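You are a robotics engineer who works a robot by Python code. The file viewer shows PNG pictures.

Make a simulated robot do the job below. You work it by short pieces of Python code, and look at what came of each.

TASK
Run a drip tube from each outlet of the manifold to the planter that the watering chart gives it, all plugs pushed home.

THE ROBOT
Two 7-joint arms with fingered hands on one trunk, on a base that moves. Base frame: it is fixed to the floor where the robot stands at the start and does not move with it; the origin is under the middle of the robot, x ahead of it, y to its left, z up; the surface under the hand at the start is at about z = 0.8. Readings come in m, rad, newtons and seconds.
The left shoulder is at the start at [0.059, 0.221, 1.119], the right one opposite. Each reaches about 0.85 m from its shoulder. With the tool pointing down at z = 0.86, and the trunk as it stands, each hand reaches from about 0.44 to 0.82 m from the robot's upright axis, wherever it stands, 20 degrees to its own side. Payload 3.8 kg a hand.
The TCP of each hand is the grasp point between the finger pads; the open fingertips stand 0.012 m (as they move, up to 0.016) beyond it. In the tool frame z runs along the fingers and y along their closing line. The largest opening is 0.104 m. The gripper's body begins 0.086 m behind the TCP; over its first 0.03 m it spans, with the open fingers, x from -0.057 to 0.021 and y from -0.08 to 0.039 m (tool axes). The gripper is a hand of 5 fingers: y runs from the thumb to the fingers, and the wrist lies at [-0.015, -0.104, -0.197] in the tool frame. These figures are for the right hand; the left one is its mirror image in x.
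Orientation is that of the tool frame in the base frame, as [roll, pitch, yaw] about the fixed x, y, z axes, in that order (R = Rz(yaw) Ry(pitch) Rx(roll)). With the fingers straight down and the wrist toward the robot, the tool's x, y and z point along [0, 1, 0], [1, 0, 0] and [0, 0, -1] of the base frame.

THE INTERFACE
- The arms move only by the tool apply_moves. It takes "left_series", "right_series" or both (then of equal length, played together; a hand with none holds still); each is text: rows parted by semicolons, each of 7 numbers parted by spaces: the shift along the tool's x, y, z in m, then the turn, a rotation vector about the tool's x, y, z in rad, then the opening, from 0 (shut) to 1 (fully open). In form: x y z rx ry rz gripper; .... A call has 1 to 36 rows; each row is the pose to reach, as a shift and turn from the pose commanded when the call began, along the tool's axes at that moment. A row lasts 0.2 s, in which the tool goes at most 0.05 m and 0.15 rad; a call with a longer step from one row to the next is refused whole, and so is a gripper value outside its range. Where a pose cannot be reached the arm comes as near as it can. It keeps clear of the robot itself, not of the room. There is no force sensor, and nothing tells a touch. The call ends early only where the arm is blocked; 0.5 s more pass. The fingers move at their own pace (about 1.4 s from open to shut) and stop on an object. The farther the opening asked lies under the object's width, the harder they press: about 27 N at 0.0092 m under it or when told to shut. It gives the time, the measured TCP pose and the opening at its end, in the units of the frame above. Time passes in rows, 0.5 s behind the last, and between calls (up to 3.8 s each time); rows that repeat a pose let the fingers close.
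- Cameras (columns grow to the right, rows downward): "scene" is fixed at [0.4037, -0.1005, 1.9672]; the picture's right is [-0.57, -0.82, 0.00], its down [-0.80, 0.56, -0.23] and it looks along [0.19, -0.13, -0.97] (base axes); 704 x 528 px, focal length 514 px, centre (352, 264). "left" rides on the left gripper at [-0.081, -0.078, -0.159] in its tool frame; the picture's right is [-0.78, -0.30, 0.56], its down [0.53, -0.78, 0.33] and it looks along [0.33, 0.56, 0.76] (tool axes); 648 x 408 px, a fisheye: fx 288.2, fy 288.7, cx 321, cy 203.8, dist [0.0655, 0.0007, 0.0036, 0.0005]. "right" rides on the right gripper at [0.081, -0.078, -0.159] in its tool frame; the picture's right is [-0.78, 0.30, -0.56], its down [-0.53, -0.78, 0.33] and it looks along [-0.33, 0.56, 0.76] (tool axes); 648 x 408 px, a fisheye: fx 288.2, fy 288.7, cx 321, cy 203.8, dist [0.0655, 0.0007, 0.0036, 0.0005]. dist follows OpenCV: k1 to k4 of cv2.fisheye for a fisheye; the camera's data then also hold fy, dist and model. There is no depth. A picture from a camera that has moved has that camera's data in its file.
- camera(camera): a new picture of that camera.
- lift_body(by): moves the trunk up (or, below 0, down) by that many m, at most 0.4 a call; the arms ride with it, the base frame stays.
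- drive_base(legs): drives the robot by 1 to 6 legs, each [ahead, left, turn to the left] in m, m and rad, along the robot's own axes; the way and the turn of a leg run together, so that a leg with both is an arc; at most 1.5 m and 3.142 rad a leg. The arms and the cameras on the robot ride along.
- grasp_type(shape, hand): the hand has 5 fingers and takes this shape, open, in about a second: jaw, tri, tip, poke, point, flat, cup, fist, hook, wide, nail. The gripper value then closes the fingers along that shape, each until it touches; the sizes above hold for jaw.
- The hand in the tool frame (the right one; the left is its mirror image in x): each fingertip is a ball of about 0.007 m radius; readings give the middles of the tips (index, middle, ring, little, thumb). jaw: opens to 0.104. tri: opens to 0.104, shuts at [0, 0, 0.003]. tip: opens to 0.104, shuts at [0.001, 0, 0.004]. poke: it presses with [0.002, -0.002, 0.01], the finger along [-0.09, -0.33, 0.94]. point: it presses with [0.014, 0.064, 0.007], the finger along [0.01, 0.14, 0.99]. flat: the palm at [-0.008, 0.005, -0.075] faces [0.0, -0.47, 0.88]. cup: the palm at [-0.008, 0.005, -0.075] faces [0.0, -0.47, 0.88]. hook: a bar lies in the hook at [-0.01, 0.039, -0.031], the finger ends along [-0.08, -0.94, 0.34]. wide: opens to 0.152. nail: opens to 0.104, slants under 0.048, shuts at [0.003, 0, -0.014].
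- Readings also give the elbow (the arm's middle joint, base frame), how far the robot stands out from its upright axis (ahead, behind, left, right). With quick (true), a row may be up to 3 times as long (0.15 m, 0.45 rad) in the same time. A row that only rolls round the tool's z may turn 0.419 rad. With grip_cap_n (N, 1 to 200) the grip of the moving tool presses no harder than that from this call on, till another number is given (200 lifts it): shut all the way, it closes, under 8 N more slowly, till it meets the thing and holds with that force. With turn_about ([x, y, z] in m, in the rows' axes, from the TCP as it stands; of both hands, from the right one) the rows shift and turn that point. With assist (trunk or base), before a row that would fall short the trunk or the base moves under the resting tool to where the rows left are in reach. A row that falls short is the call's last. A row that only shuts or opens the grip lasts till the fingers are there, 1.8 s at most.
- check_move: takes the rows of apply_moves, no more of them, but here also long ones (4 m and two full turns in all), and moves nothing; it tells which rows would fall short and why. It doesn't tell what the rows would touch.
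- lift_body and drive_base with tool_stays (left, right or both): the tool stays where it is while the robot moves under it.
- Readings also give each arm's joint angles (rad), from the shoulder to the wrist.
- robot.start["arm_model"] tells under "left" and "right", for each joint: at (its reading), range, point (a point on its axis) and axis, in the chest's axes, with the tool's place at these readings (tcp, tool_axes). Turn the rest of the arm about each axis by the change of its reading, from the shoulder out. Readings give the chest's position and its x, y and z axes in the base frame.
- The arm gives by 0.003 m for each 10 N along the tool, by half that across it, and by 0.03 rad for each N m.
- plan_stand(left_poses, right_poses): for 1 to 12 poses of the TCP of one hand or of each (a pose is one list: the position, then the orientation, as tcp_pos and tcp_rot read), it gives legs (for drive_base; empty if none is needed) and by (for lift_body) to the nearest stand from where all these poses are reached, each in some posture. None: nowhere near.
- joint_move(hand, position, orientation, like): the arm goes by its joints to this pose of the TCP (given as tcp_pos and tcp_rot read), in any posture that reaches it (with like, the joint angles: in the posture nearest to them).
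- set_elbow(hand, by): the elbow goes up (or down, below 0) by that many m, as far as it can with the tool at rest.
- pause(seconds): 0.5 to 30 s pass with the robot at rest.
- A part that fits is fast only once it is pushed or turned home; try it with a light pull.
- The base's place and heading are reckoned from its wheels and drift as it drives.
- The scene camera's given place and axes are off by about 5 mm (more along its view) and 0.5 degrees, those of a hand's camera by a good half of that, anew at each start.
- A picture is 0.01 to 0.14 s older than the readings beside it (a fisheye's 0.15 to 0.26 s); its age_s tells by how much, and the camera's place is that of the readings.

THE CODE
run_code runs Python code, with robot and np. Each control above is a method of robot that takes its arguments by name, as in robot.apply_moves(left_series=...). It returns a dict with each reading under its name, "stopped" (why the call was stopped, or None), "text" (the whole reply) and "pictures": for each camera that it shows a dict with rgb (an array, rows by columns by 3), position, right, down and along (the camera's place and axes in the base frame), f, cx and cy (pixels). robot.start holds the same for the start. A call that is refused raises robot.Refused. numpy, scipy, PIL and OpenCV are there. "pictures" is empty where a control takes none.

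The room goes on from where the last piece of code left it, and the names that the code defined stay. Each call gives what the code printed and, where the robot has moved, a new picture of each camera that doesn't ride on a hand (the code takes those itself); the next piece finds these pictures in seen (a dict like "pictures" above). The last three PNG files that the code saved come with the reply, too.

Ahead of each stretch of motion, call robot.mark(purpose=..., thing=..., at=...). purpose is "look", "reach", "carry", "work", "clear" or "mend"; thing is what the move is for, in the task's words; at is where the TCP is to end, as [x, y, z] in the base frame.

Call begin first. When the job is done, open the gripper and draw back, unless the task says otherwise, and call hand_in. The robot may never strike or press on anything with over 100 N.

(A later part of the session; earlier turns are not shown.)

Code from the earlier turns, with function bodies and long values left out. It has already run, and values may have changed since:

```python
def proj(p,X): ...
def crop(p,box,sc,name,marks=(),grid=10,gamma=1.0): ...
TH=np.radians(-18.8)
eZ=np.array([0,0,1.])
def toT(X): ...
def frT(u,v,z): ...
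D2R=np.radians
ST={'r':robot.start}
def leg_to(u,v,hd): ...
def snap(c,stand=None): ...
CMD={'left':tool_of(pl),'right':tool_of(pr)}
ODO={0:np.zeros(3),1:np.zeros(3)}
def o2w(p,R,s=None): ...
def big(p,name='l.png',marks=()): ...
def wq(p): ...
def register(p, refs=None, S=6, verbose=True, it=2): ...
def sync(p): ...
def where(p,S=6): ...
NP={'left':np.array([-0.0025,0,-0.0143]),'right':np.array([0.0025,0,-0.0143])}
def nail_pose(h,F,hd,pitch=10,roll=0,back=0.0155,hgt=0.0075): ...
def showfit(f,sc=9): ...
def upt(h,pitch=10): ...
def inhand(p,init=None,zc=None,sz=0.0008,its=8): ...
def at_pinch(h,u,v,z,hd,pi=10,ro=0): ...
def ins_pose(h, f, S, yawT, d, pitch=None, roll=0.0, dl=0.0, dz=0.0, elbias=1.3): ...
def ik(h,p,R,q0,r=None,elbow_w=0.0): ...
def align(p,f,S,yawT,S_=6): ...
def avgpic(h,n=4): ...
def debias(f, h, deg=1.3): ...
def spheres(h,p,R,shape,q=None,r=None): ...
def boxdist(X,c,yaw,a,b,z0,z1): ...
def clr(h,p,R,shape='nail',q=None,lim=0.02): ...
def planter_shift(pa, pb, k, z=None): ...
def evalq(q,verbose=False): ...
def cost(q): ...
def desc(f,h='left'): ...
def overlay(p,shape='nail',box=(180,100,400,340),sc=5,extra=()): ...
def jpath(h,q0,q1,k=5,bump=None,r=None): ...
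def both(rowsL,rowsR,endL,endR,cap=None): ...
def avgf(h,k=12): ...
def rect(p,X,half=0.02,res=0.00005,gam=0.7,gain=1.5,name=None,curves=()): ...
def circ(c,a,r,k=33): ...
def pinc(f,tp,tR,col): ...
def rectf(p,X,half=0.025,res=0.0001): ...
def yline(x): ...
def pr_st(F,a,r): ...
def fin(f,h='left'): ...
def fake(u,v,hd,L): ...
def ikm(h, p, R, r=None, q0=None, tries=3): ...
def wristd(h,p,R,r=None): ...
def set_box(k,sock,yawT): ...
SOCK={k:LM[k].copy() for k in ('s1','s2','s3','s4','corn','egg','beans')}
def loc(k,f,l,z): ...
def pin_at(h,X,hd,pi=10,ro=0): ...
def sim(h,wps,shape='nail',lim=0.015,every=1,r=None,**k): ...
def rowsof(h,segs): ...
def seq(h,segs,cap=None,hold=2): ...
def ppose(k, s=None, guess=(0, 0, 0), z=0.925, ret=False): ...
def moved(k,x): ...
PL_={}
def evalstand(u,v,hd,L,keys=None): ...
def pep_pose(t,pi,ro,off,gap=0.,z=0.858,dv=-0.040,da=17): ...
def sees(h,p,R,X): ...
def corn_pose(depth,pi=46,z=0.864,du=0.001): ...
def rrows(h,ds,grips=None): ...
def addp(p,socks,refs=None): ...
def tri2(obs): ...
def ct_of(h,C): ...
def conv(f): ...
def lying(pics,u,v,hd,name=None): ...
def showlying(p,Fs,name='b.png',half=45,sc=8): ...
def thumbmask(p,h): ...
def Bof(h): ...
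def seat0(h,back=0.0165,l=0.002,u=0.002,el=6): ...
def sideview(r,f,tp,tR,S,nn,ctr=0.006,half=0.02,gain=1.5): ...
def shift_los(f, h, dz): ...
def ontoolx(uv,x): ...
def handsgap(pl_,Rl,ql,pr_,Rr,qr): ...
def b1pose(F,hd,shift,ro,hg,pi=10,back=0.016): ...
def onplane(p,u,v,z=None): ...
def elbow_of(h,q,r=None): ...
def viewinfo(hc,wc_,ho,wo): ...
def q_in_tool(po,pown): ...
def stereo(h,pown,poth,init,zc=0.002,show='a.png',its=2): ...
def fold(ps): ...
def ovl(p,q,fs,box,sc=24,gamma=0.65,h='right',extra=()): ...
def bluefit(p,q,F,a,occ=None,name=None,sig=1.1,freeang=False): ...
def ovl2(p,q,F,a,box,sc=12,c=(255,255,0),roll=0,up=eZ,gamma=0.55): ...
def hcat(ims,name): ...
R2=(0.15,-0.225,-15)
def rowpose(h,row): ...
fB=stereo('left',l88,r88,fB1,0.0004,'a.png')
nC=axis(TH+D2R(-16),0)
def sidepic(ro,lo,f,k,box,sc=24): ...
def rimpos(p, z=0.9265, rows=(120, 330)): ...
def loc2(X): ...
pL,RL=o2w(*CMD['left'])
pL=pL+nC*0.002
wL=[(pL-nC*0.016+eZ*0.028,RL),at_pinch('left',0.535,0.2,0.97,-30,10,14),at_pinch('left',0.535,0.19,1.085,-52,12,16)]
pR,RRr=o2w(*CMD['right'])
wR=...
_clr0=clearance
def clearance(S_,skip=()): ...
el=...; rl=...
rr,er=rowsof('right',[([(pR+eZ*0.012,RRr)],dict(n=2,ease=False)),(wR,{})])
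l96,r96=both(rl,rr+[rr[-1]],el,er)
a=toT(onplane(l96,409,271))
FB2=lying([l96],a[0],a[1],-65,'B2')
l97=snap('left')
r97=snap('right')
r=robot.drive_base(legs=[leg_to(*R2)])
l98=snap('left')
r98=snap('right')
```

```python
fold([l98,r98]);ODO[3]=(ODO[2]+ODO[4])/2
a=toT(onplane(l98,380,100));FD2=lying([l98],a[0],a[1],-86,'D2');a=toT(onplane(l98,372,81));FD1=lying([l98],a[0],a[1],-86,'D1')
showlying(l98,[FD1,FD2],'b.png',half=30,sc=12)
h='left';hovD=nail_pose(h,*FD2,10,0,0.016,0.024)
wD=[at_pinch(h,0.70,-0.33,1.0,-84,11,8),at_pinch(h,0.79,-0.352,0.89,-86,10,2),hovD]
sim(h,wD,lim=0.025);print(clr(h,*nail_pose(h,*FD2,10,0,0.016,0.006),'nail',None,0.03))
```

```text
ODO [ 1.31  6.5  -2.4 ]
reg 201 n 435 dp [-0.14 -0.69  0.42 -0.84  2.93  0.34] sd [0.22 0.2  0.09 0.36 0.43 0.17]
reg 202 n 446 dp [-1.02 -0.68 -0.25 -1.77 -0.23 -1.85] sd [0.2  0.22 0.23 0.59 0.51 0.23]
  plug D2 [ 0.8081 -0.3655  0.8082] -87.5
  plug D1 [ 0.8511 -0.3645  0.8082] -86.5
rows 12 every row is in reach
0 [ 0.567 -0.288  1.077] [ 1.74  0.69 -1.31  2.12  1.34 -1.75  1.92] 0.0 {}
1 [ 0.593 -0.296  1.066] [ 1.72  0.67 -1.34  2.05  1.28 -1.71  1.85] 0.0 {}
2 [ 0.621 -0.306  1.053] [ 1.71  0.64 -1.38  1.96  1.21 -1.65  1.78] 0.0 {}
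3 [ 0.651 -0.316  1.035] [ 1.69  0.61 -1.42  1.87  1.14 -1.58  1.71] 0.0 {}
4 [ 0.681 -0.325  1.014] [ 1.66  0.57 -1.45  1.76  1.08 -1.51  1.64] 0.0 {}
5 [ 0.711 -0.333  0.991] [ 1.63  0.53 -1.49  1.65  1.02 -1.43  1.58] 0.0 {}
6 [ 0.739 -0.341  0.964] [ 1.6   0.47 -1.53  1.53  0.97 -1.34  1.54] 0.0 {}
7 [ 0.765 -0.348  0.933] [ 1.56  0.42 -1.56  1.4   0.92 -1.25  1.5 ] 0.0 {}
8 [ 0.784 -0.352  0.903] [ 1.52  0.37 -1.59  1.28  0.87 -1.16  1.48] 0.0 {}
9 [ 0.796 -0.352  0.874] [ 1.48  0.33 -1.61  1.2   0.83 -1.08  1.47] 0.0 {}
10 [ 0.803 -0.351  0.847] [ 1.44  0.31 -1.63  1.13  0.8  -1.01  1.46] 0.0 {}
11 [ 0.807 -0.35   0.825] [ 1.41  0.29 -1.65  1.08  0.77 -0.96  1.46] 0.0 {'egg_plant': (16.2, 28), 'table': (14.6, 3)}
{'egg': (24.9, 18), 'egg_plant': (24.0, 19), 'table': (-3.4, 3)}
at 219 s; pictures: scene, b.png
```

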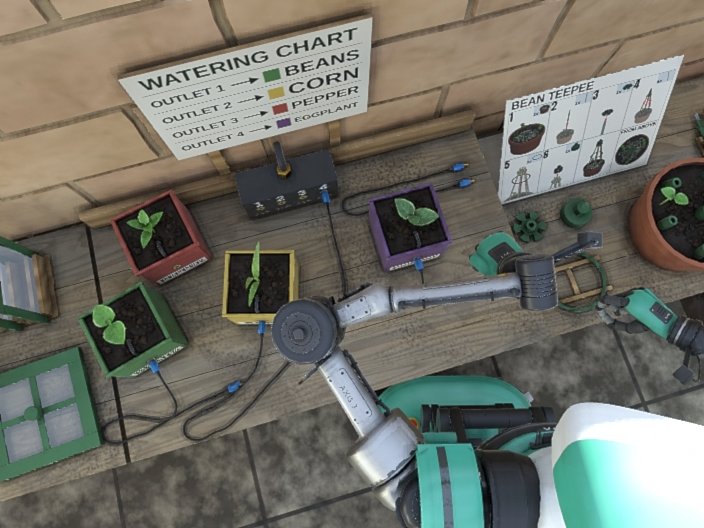

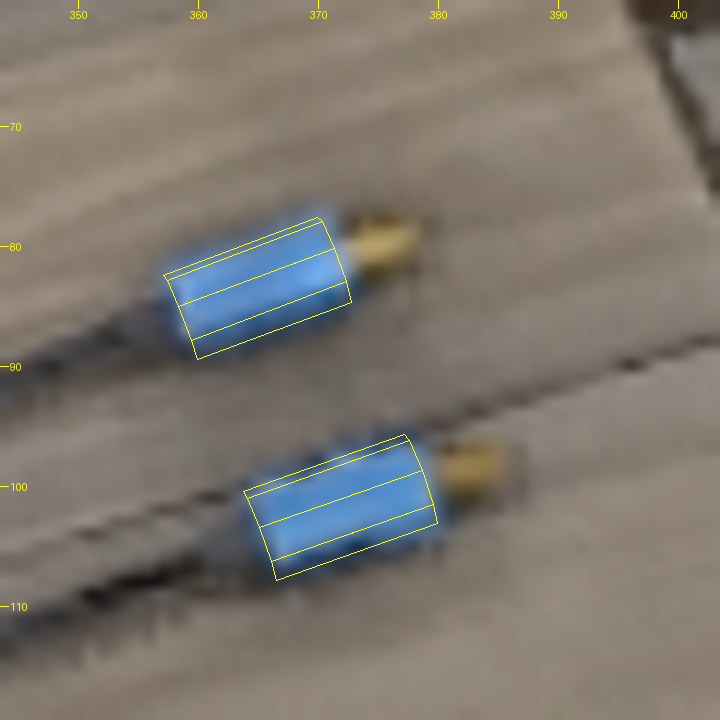

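```python
robot.mark(purpose='reach',thing='plug of the pepper tube, for outlet 3',at=[float(x) for x in hovD[0]])
l99=seq(h,[(wD,{})],hold=2);l99=avgf('left',6);l99['read']=ST['r'];where(l99)
FD2=lying([l99],0.8081,-0.3655,-87,'D2');FD1=lying([l99],0.851,-0.3645,-86,'D1');showlying(l99,[FD1,FD2],'b.png',half=70,sc=6);big(l99,'l.png')
```

```text
pic 203 rows 14 t 221.8 stopped None gap 0.0224 tips [-0.0019, 0.0189, -0.0136] [-0.0028, -0.02, -0.0148] []
  q [1.398, 0.291, -1.618, 1.084, 0.757, -0.974, 1.45] elbowT [ 0.5278 -0.0383  1.0876]
reg 204 n 28 dp [ 1.56  0.28 -0.75 -0.73  1.66 -1.  ] sd [0.48 0.53 0.36 2.07 2.15 2.02]
  seen tcpT [ 0.806  -0.3487  0.8127] off cmd (T,mm) [-1.39  0.89  2.1 ] mrad(tool) [-0.4 -2.1 -2. ]
  plug D2 [ 0.807  -0.3655  0.8082] -90.8
  plug D1 [ 0.8509 -0.3649  0.8082] -87.6
at 222 s; pictures: scene, b.png, l.png
```

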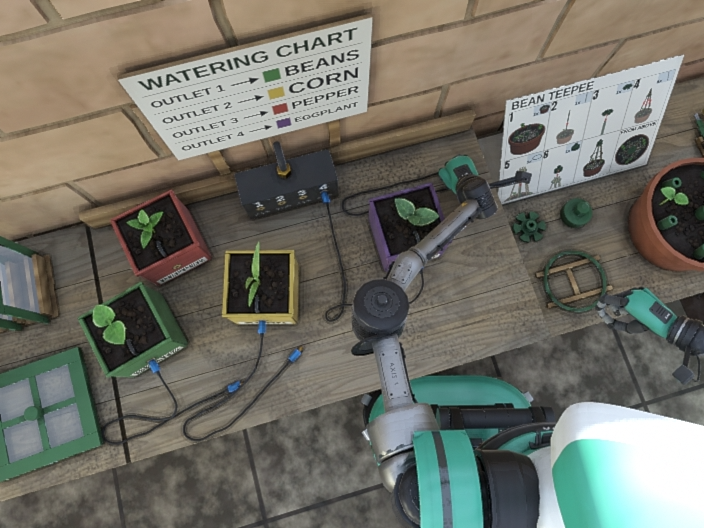

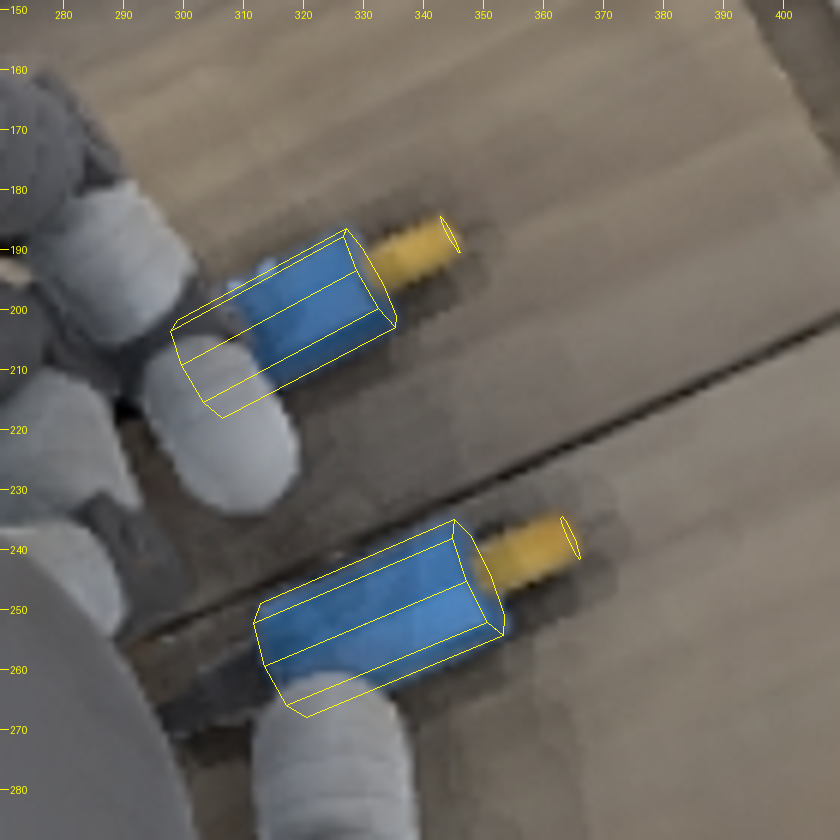

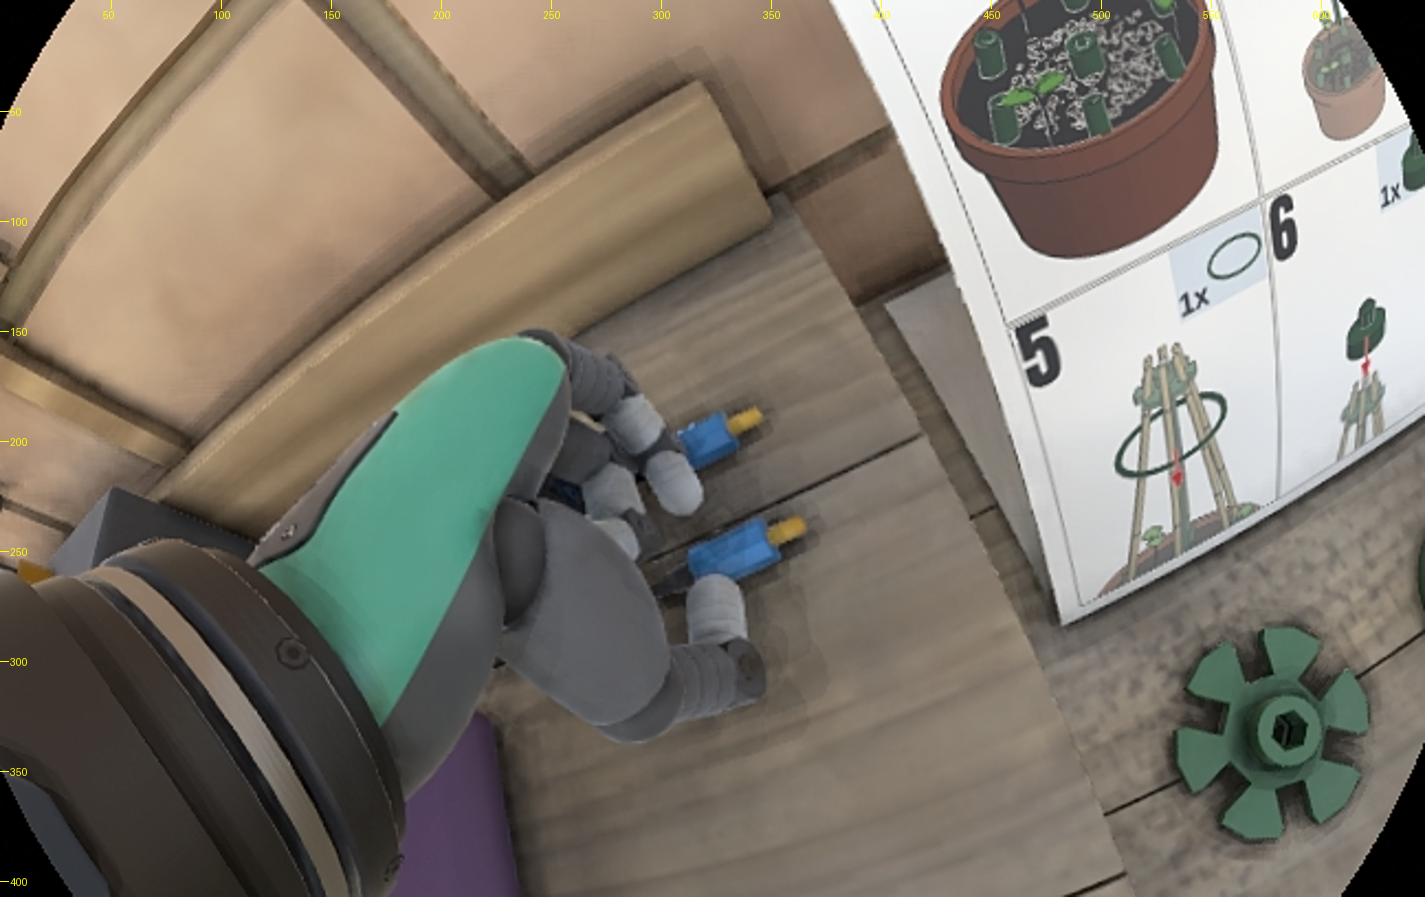

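```python
sync(l99);F,hd=FD2[0],TH+D2R(-89.5)
w0=nail_pose(h,F,hd,10,0,0.016,0.013);w1=nail_pose(h,F,hd,10,0,0.016,0.0058)
robot.mark(purpose='reach',thing='plug of the pepper tube, for outlet 3',at=[float(x) for x in w1[0]])
l100=seq(h,[([w0],dict(n=1,ease=False)),([w1],dict(n=1,ease=False)),([w1],dict(n=1,ease=False)),0.0],cap=5,hold=2)
where(l100);fD2=inhand(l100,seat0(h,0.016,el=0),zc=NP[h]@upt(h)+0.001,sz=0.001);showfit(fD2).save('a.png');crop(l100,(250,150,420,300),7,'b.png')
```

```text
pic 205 rows 6 t 223.6 stopped None gap 0.012 tips [-0.0035, 0.0109, -0.0148] [-0.003, -0.014, -0.016] []
  q [1.363, 0.265, -1.62, 1.018, 0.754, -0.908, 1.403] elbowT [ 0.5245 -0.0481  1.0754]
reg 205 n 27 dp [ 1.72 -0.03 -2.29  0.43  1.62 -0.94] sd [0.51 0.52 0.6  2.18 2.26 2.35]
  seen tcpT [ 0.8085 -0.3506  0.7926] off cmd (T,mm) [ 1.68 -1.04  0.12] mrad(tool) [-1.9 -0.8  0.7]
  inhand 205: pinch->axis(l,u) [-2.3  2.3] back 15.2 yaw -0.7 el -0.3 roll 2 tip(f,l,u) [26.8 -2.6  2.2] cost 0.364
at 224 s; pictures: scene, a.png, b.png
```

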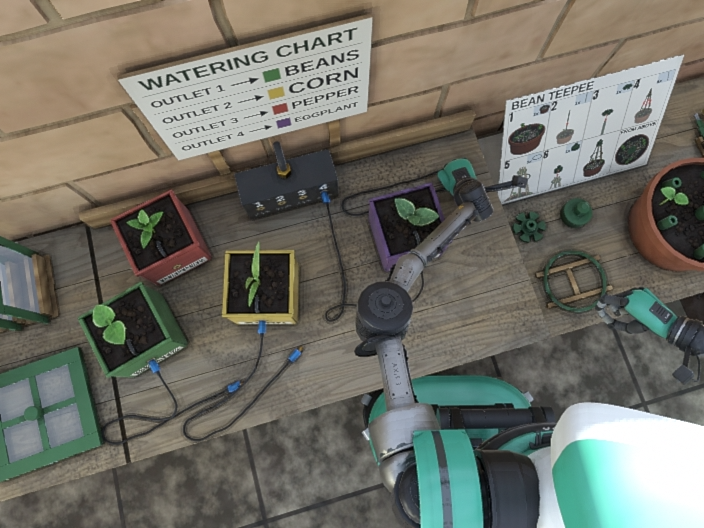

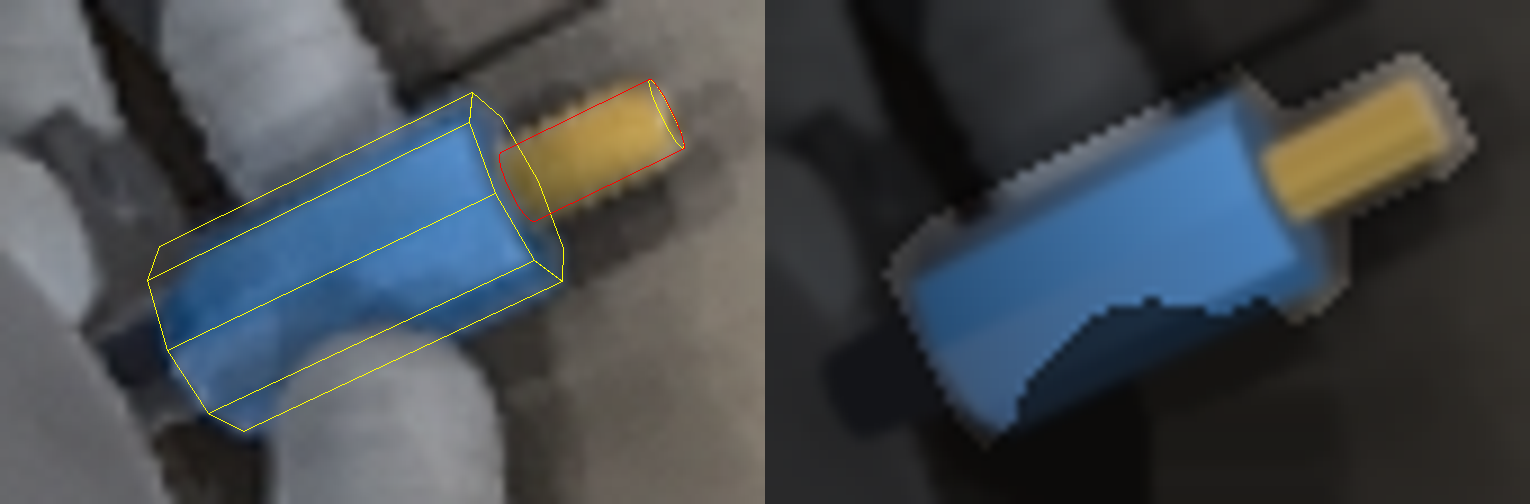

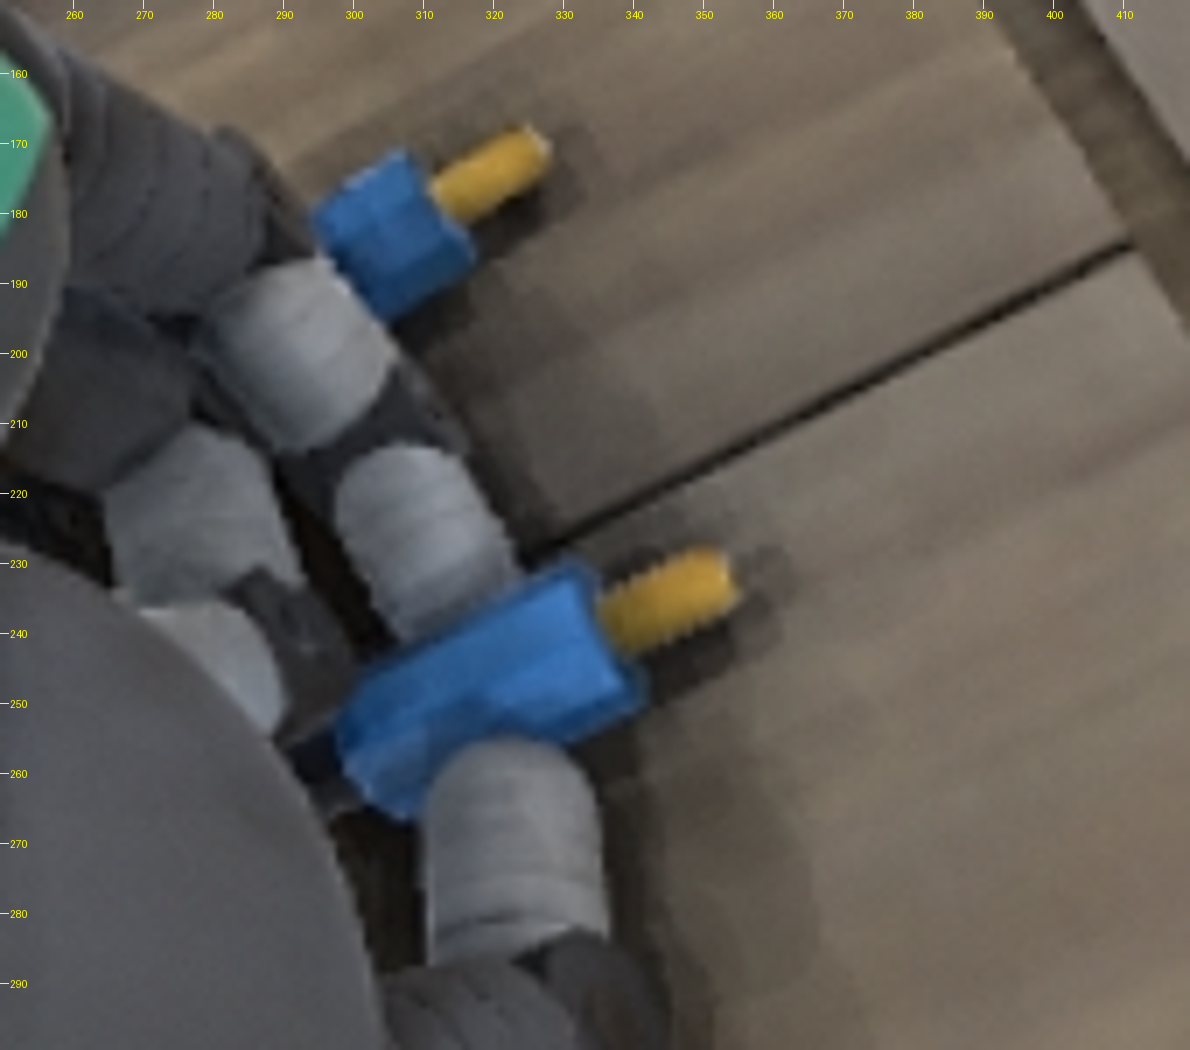

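```python
sync(l100);p0,R0=o2w(*CMD[h])
wU=[(p0+frT(0.002,0.006,0.05),R0),at_pinch(h,0.817,-0.325,0.91,-88,12,3),at_pinch(h,0.82,-0.29,0.958,-86,14,6)]
X=wU[-1][0]+wU[-1][1]@NP[h];print(proj(wq(r98),X))
hov3=ins_pose(h,fB,SOCK['s3'],0,0.018,roll=28,pitch=5)
wV=[at_pinch(h,0.815,-0.19,1.0,-72,14,12),at_pinch(h,0.80,-0.07,0.99,-45,11,20),at_pinch(h,0.79,0.015,0.93,-15,7,26),at_pinch(h,0.80,0.029,0.875,-2,5,28),hov3]
sim(h,[(p0+frT(0,0,0.016),R0)]+wU+wV,shape='nail0',lim=0.025)
for ro in (20,24,28,32): print(ro,clr(h,*ins_pose(h,fD2,SOCK['s3'],0,-0.014,roll=ro,pitch=4.5),'nail0',None,0.02),clr(h,*ins_pose(h,fD2,SOCK['s3'],0,-0.012,roll=ro,pitch=4.5),'nail',None,0.02))
```

```text
[336.3644  48.0884]
rows 21 every row is in reach
0 [ 0.809 -0.35   0.835] [ 1.4   0.3  -1.6   1.09  0.77 -0.96  1.4 ] 0.0 {'egg_plant': (19.6, 28)}
1 [ 0.811 -0.343  0.863] [ 1.44  0.34 -1.58  1.15  0.81 -1.01  1.38] 0.0 {'egg': (23.8, 15)}
2 [ 0.815 -0.333  0.892] [ 1.48  0.38 -1.55  1.19  0.88 -1.05  1.34] 0.0 {}
3 [ 0.818 -0.32   0.919] [ 1.51  0.43 -1.51  1.22  0.95 -1.09  1.31] 0.0 {}
4 [ 0.82  -0.301  0.947] [ 1.55  0.49 -1.48  1.27  1.01 -1.14  1.28] 0.0 {}
5 [ 0.82  -0.278  0.967] [ 1.57  0.55 -1.45  1.31  1.05 -1.19  1.29] 0.0 {}
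6 [ 0.819 -0.247  0.984] [ 1.59  0.63 -1.43  1.37  1.09 -1.26  1.32] 0.0 {}
7 [ 0.817 -0.214  0.997] [ 1.61  0.7  -1.42  1.41  1.12 -1.31  1.35] 0.0 {}
8 [ 0.814 -0.183  1.   ] [ 1.61  0.77 -1.41  1.45  1.14 -1.36  1.39] 0.0 {}
9 [ 0.811 -0.153  0.999] [ 1.61  0.83 -1.4   1.48  1.16 -1.4   1.46] 0.0 {}
10 [ 0.807 -0.123  0.997] [ 1.6   0.89 -1.4   1.5   1.17 -1.44  1.53] 0.0 {}
11 [ 0.803 -0.096  0.994] [ 1.6   0.94 -1.39  1.51  1.19 -1.48  1.59] 0.0 {}
12 [ 0.8   -0.072  0.99 ] [ 1.59  0.97 -1.39  1.51  1.21 -1.51  1.65] 0.0 {}
13 [ 0.798 -0.05   0.984] [ 1.58  1.01 -1.39  1.51  1.22 -1.53  1.72] 0.0 {}
14 [ 0.795 -0.029  0.974] [ 1.56  1.04 -1.39  1.51  1.23 -1.54  1.79] 0.0 {}
15 [ 0.792 -0.01   0.961] [ 1.54  1.07 -1.39  1.49  1.24 -1.54  1.86] 0.0 {}
16 [0.791 0.005 0.945] [ 1.52  1.08 -1.4   1.47  1.25 -1.54  1.93] 0.0 {}
17 [0.79  0.016 0.929] [ 1.49  1.09 -1.41  1.44  1.27 -1.53  2.  ] 0.0 {'corn': (24.5, 9)}
18 [0.793 0.023 0.906] [ 1.45  1.07 -1.41  1.39  1.27 -1.5   2.07] 0.0 {'corn': (18.6, 9)}
19 [0.799 0.028 0.88 ] [ 1.42  1.03 -1.42  1.32  1.28 -1.47  2.12] 0.0 {'corn': (14.3, 13)}
20 [0.811 0.03  0.856] [ 1.39  0.96 -1.43  1.2   1.28 -1.44  2.15] 0.0 {'plug_s4': (14.3, 4)}
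20 {'manifold': (0.6, 5), 'wall': (2.3, 20), 'plug_s4': (7.5, 4)} {'manifold': (0.5, 5), 'wall': (4.3, 20), 'plug_s4': (4.8, 4)}
24 {'manifold': (1.2, 5), 'wall': (2.3, 20), 'plug_s4': (10.4, 4)} {'manifold': (1.1, 5), 'wall': (4.3, 20), 'plug_s4': (7.9, 4)}
28 {'manifold': (2.0, 5), 'wall': (2.3, 20), 'plug_s4': (13.2, 4)} {'manifold': (1.8, 5), 'wall': (4.3, 20), 'plug_s4': (10.9, 4)}
32 {'manifold': (2.2, 11), 'wall': (2.3, 20), 'plug_s4': (16.0, 4)} {'manifold': (2.6, 5), 'wall': (4.3, 20), 'plug_s4': (14.0, 4)}
at 224 s; pictures: scene
```

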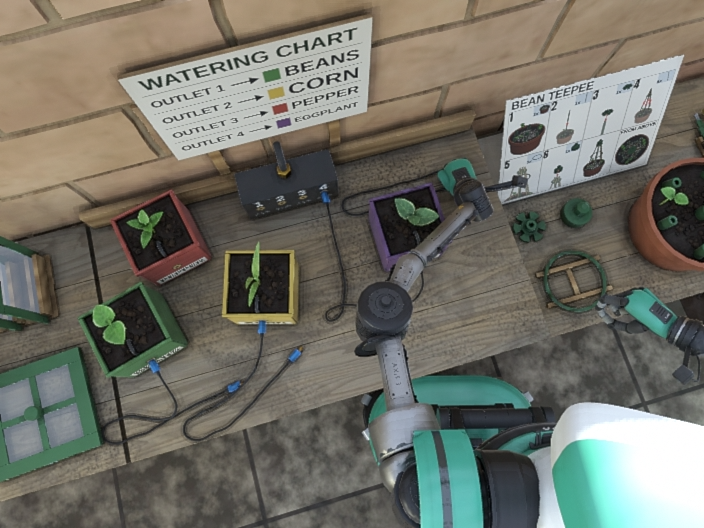

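```python
robot.mark(purpose='carry',thing='plug of the pepper tube, to outlet 3',at=[float(x) for x in hov3[0]])
l101=seq(h,[([(p0+frT(0,0,0.016),R0)],dict(n=2,ease=False)),(wU,{})],cap=24,hold=2)
l101=avgf('left');r101=avgf('right');l101['read']=ST['r'];where(l101);register(r101)
fD2=stereo('left',l101,r101,fD2,0.0015,'a.png');big(r101,'r.png');big(l101,'l.png')
```

```text
pic 206 rows 9 t 225.6 stopped None gap 0.0088 tips [-0.0026, 0.011, -0.0135] [-0.0018, -0.0134, -0.0163] []
  q [1.564, 0.518, -1.471, 1.278, 1.047, -1.155, 1.262] elbowT [0.5361 0.0227 1.1425]
reg 207 n 66 dp [ 2.13  1.04 -0.62 -1.95  4.18 -0.37] sd [0.61 0.61 0.37 1.73 1.83 1.52]
  seen tcpT [ 0.8176 -0.2931  0.9417] off cmd (T,mm) [-1.   -1.93 -1.9 ] mrad(tool) [ 5.4  2.7 -0.9]
reg 208 n 448 dp [ 1.75  2.23 -3.32 -0.04  1.99 -1.28] sd [0.2  0.22 0.23 0.59 0.5  0.23]
  inhand 207: pinch->axis(l,u) [-0.9  1. ] back 14.7 yaw -1.2 el 1.4 roll -2 tip(f,l,u) [26.2 -1.5  1.7] cost 0.346
  other: id 208 axis(l,u) [-1.1  1.4] back 14.9 yaw -1.6 el 2.3 roll -3 tip [26.3 -1.8  2.4] tipsmid [  0.    0.  -14.5 sd [0.13 0.26 0.17 0.38 0.27 0.34] cost 0.25
  own  : id 207 axis(l,u) [-1.2  1.6] back 14.9 yaw -1.4 el 1.7 roll -2 tip [26.3 -1.8  2.4] tipsmid [-0.4 -1.2  0.5] i cost 0.35
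  other: id 208 axis(l,u) [-1.1  1.5] back 14.9 yaw -1.4 el 1.9 roll -3 tip [26.3 -1.8  2.4] tipsmid [  0.    0.  -14.5 sd [0.13 0.27 0.18 0.4  0.27 0.32] cost 0.25
  own  : id 207 axis(l,u) [-1.2  1.5] back 14.8 yaw -1.2 el 1.7 roll -2 tip [26.3 -1.8  2.3] tipsmid [-0.4 -1.2  0.5] i cost 0.35
at 226 s; pictures: scene, a.png, r.png, l.png
```

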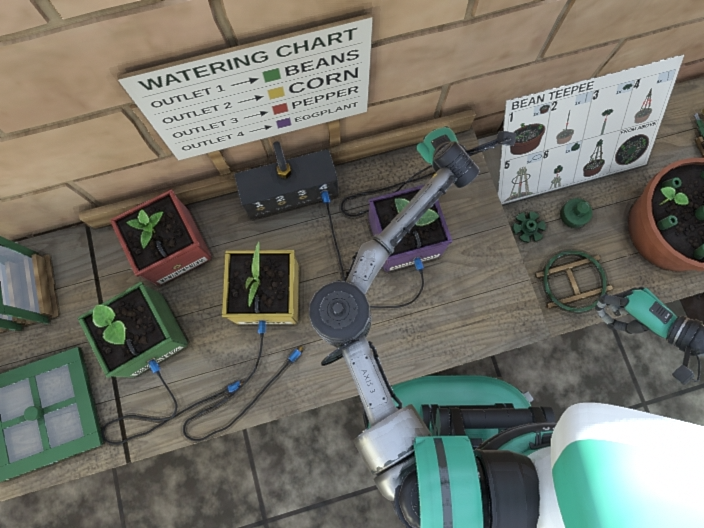

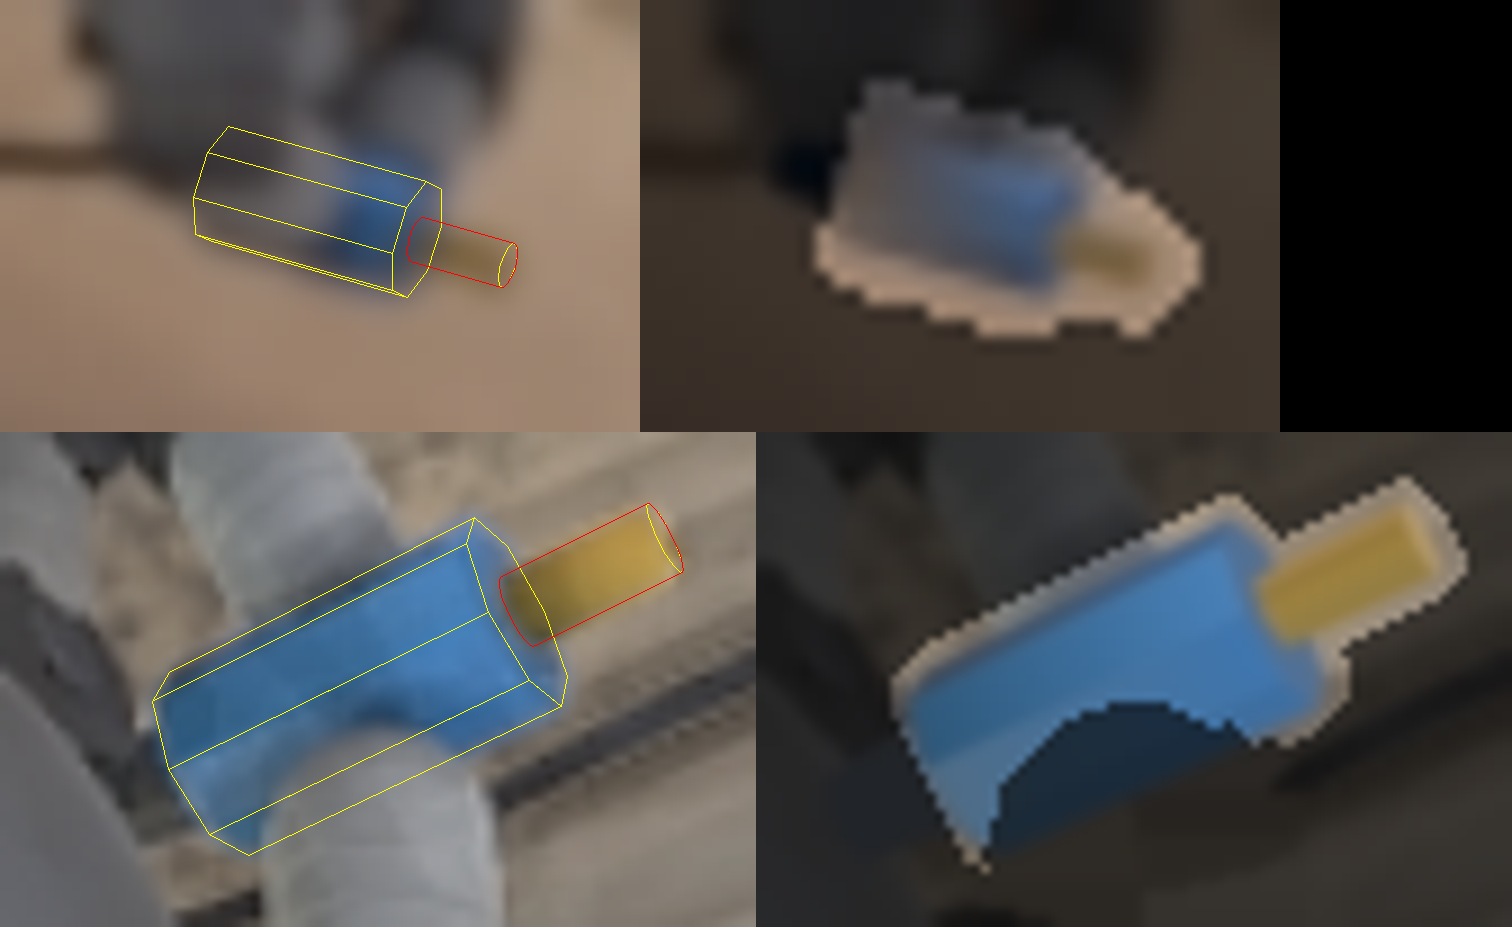

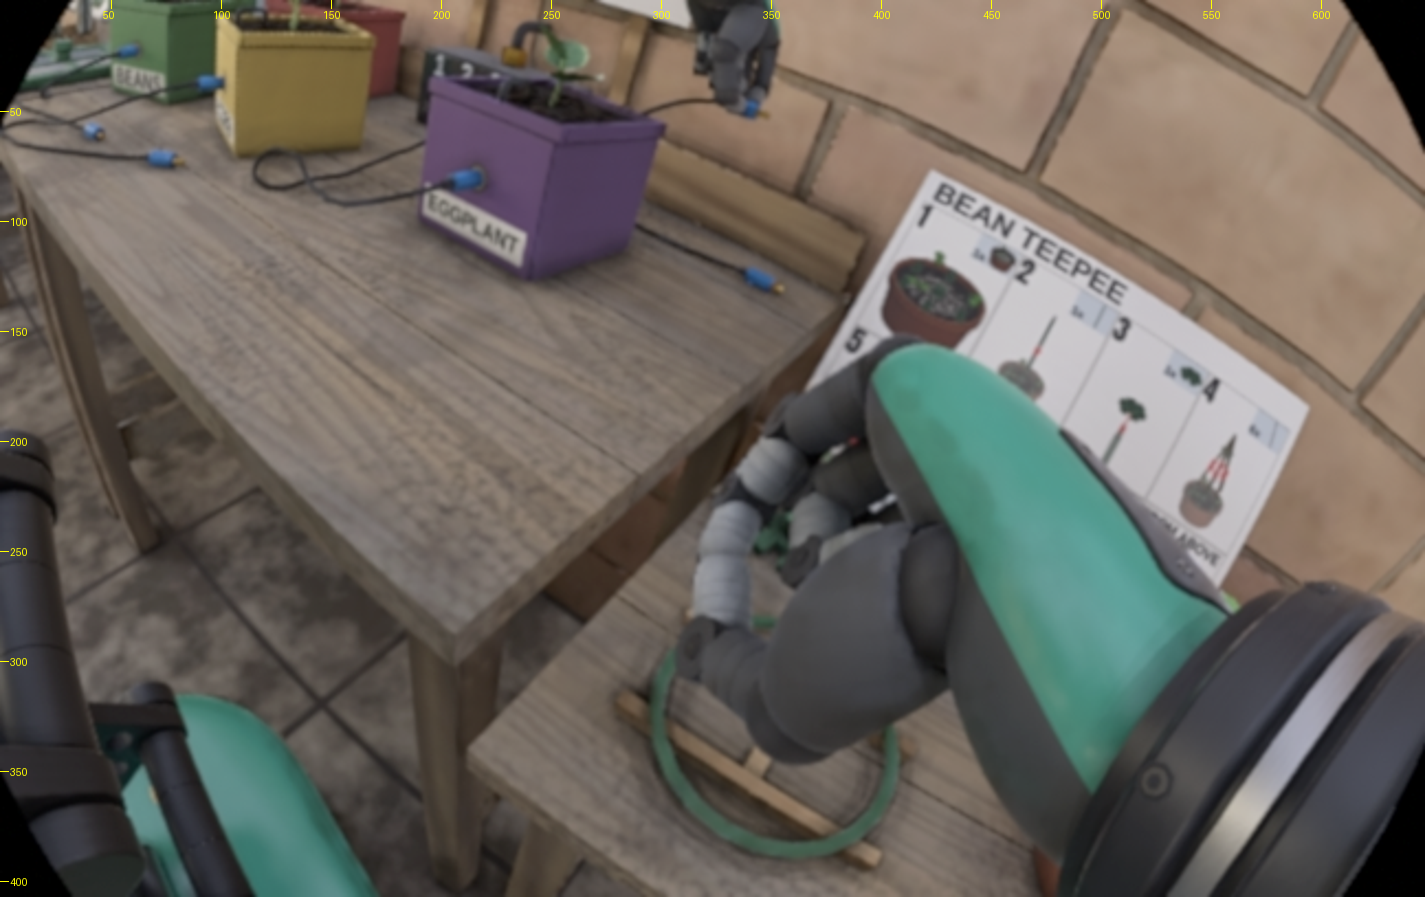

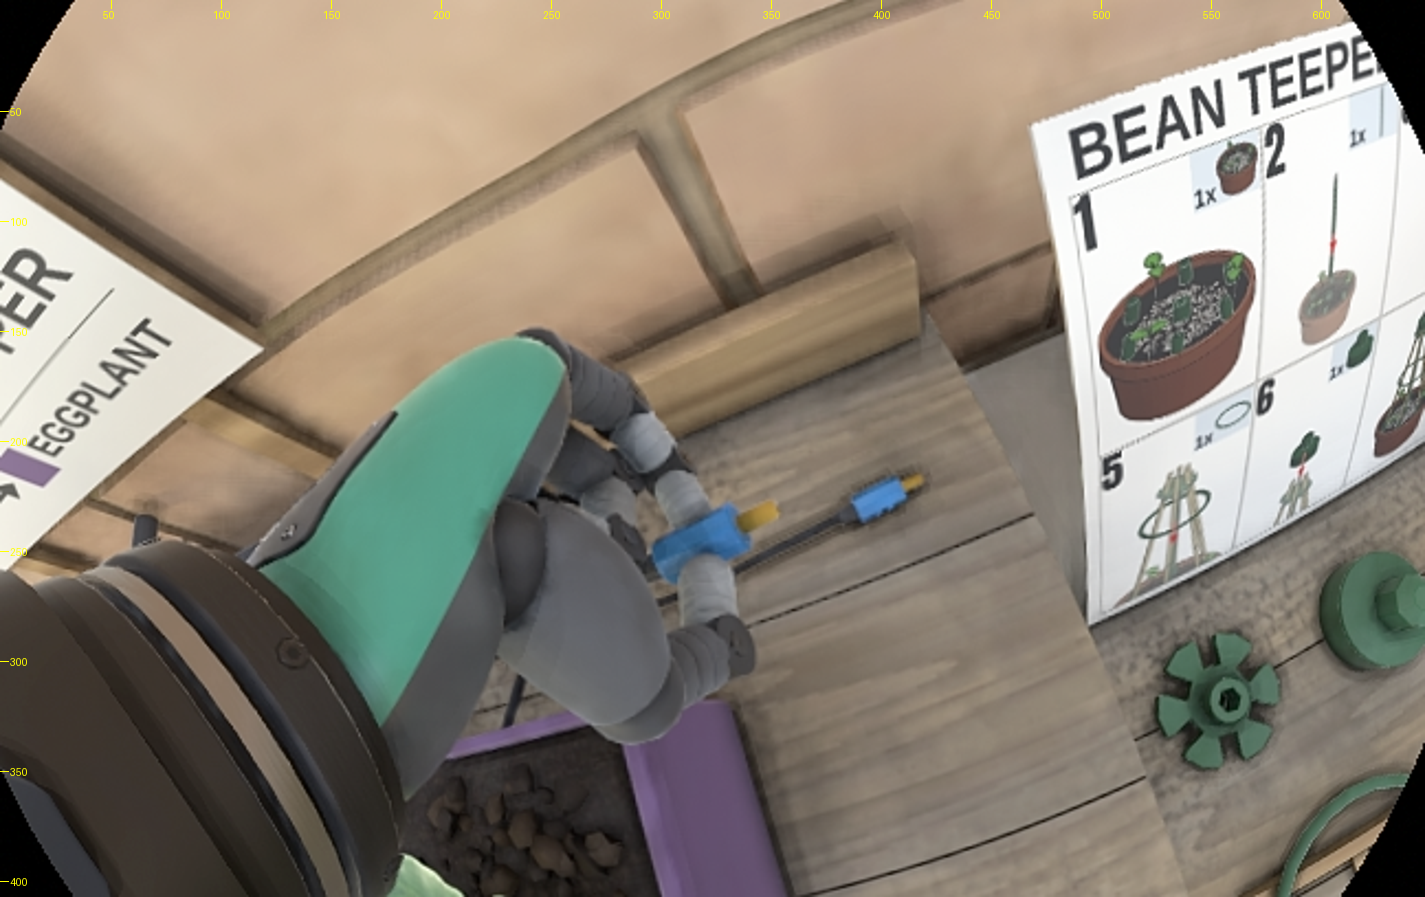

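```python
sync(l101);hov3=ins_pose(h,fD2,SOCK['s3'],0,0.016,roll=22,pitch=7)
wV=[at_pinch(h,0.818,-0.19,0.998,-72,14,11),at_pinch(h,0.802,-0.07,0.988,-45,11,17),at_pinch(h,0.792,0.015,0.93,-15,8,21),at_pinch(h,0.802,0.03,0.875,-1,7,22),hov3]
robot.mark(purpose='carry',thing='plug of the pepper tube, to outlet 3',at=[float(x) for x in hov3[0]])
l102=seq(h,[(wV,{})],hold=3);l102=avgf('left');l102['read']=ST['r'];where(l102);big(l102,'l.png');r102=snap('right');big(r102,'r.png')
f=inhand(l102,fD2,zc=NP[h]@upt(h)+0.0013,sz=0.0003);showfit(f).save('a.png');align(l102,f,SOCK['s3'],0)
```

```text
pic 209 rows 19 t 230.4 stopped None gap 0.0083 tips [-0.0037, 0.0099, -0.014] [-0.0031, -0.0125, -0.0163] []
  q [1.431, 0.932, -1.497, 1.201, 1.194, -1.461, 2.22] elbowT [0.4897 0.1357 1.1231]
reg 210 n 106 dp [ 0.55  3.87 -0.41 -3.47  0.17 -0.56] sd [0.38 0.52 0.21 1.1  1.25 0.63]
  seen tcpT [0.8148 0.026  0.8426] off cmd (T,mm) [0.49 0.69 1.27] mrad(tool) [-5.4 -0.6  3. ]
  inhand 210: pinch->axis(l,u) [-1.6  1.4] back 15.4 yaw 0.9 el 1.4 roll 1 tip(f,l,u) [26.9 -1.1  2.1] cost 0.276
reg 210 n 109 dp [ 0.53  3.87 -0.4  -3.47  0.19 -0.54] sd [0.38 0.51 0.21 1.08 1.24 0.62]
  pin end (fwd,left,up) mm [-14.96   1.08   0.91] yaw 1.3 el -2.2 | hand off cmd [0.48 0.7  1.27] [ 5.8 -1.3 -2. ]
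at 230 s; pictures: scene, l.png, r.png, a.png
```

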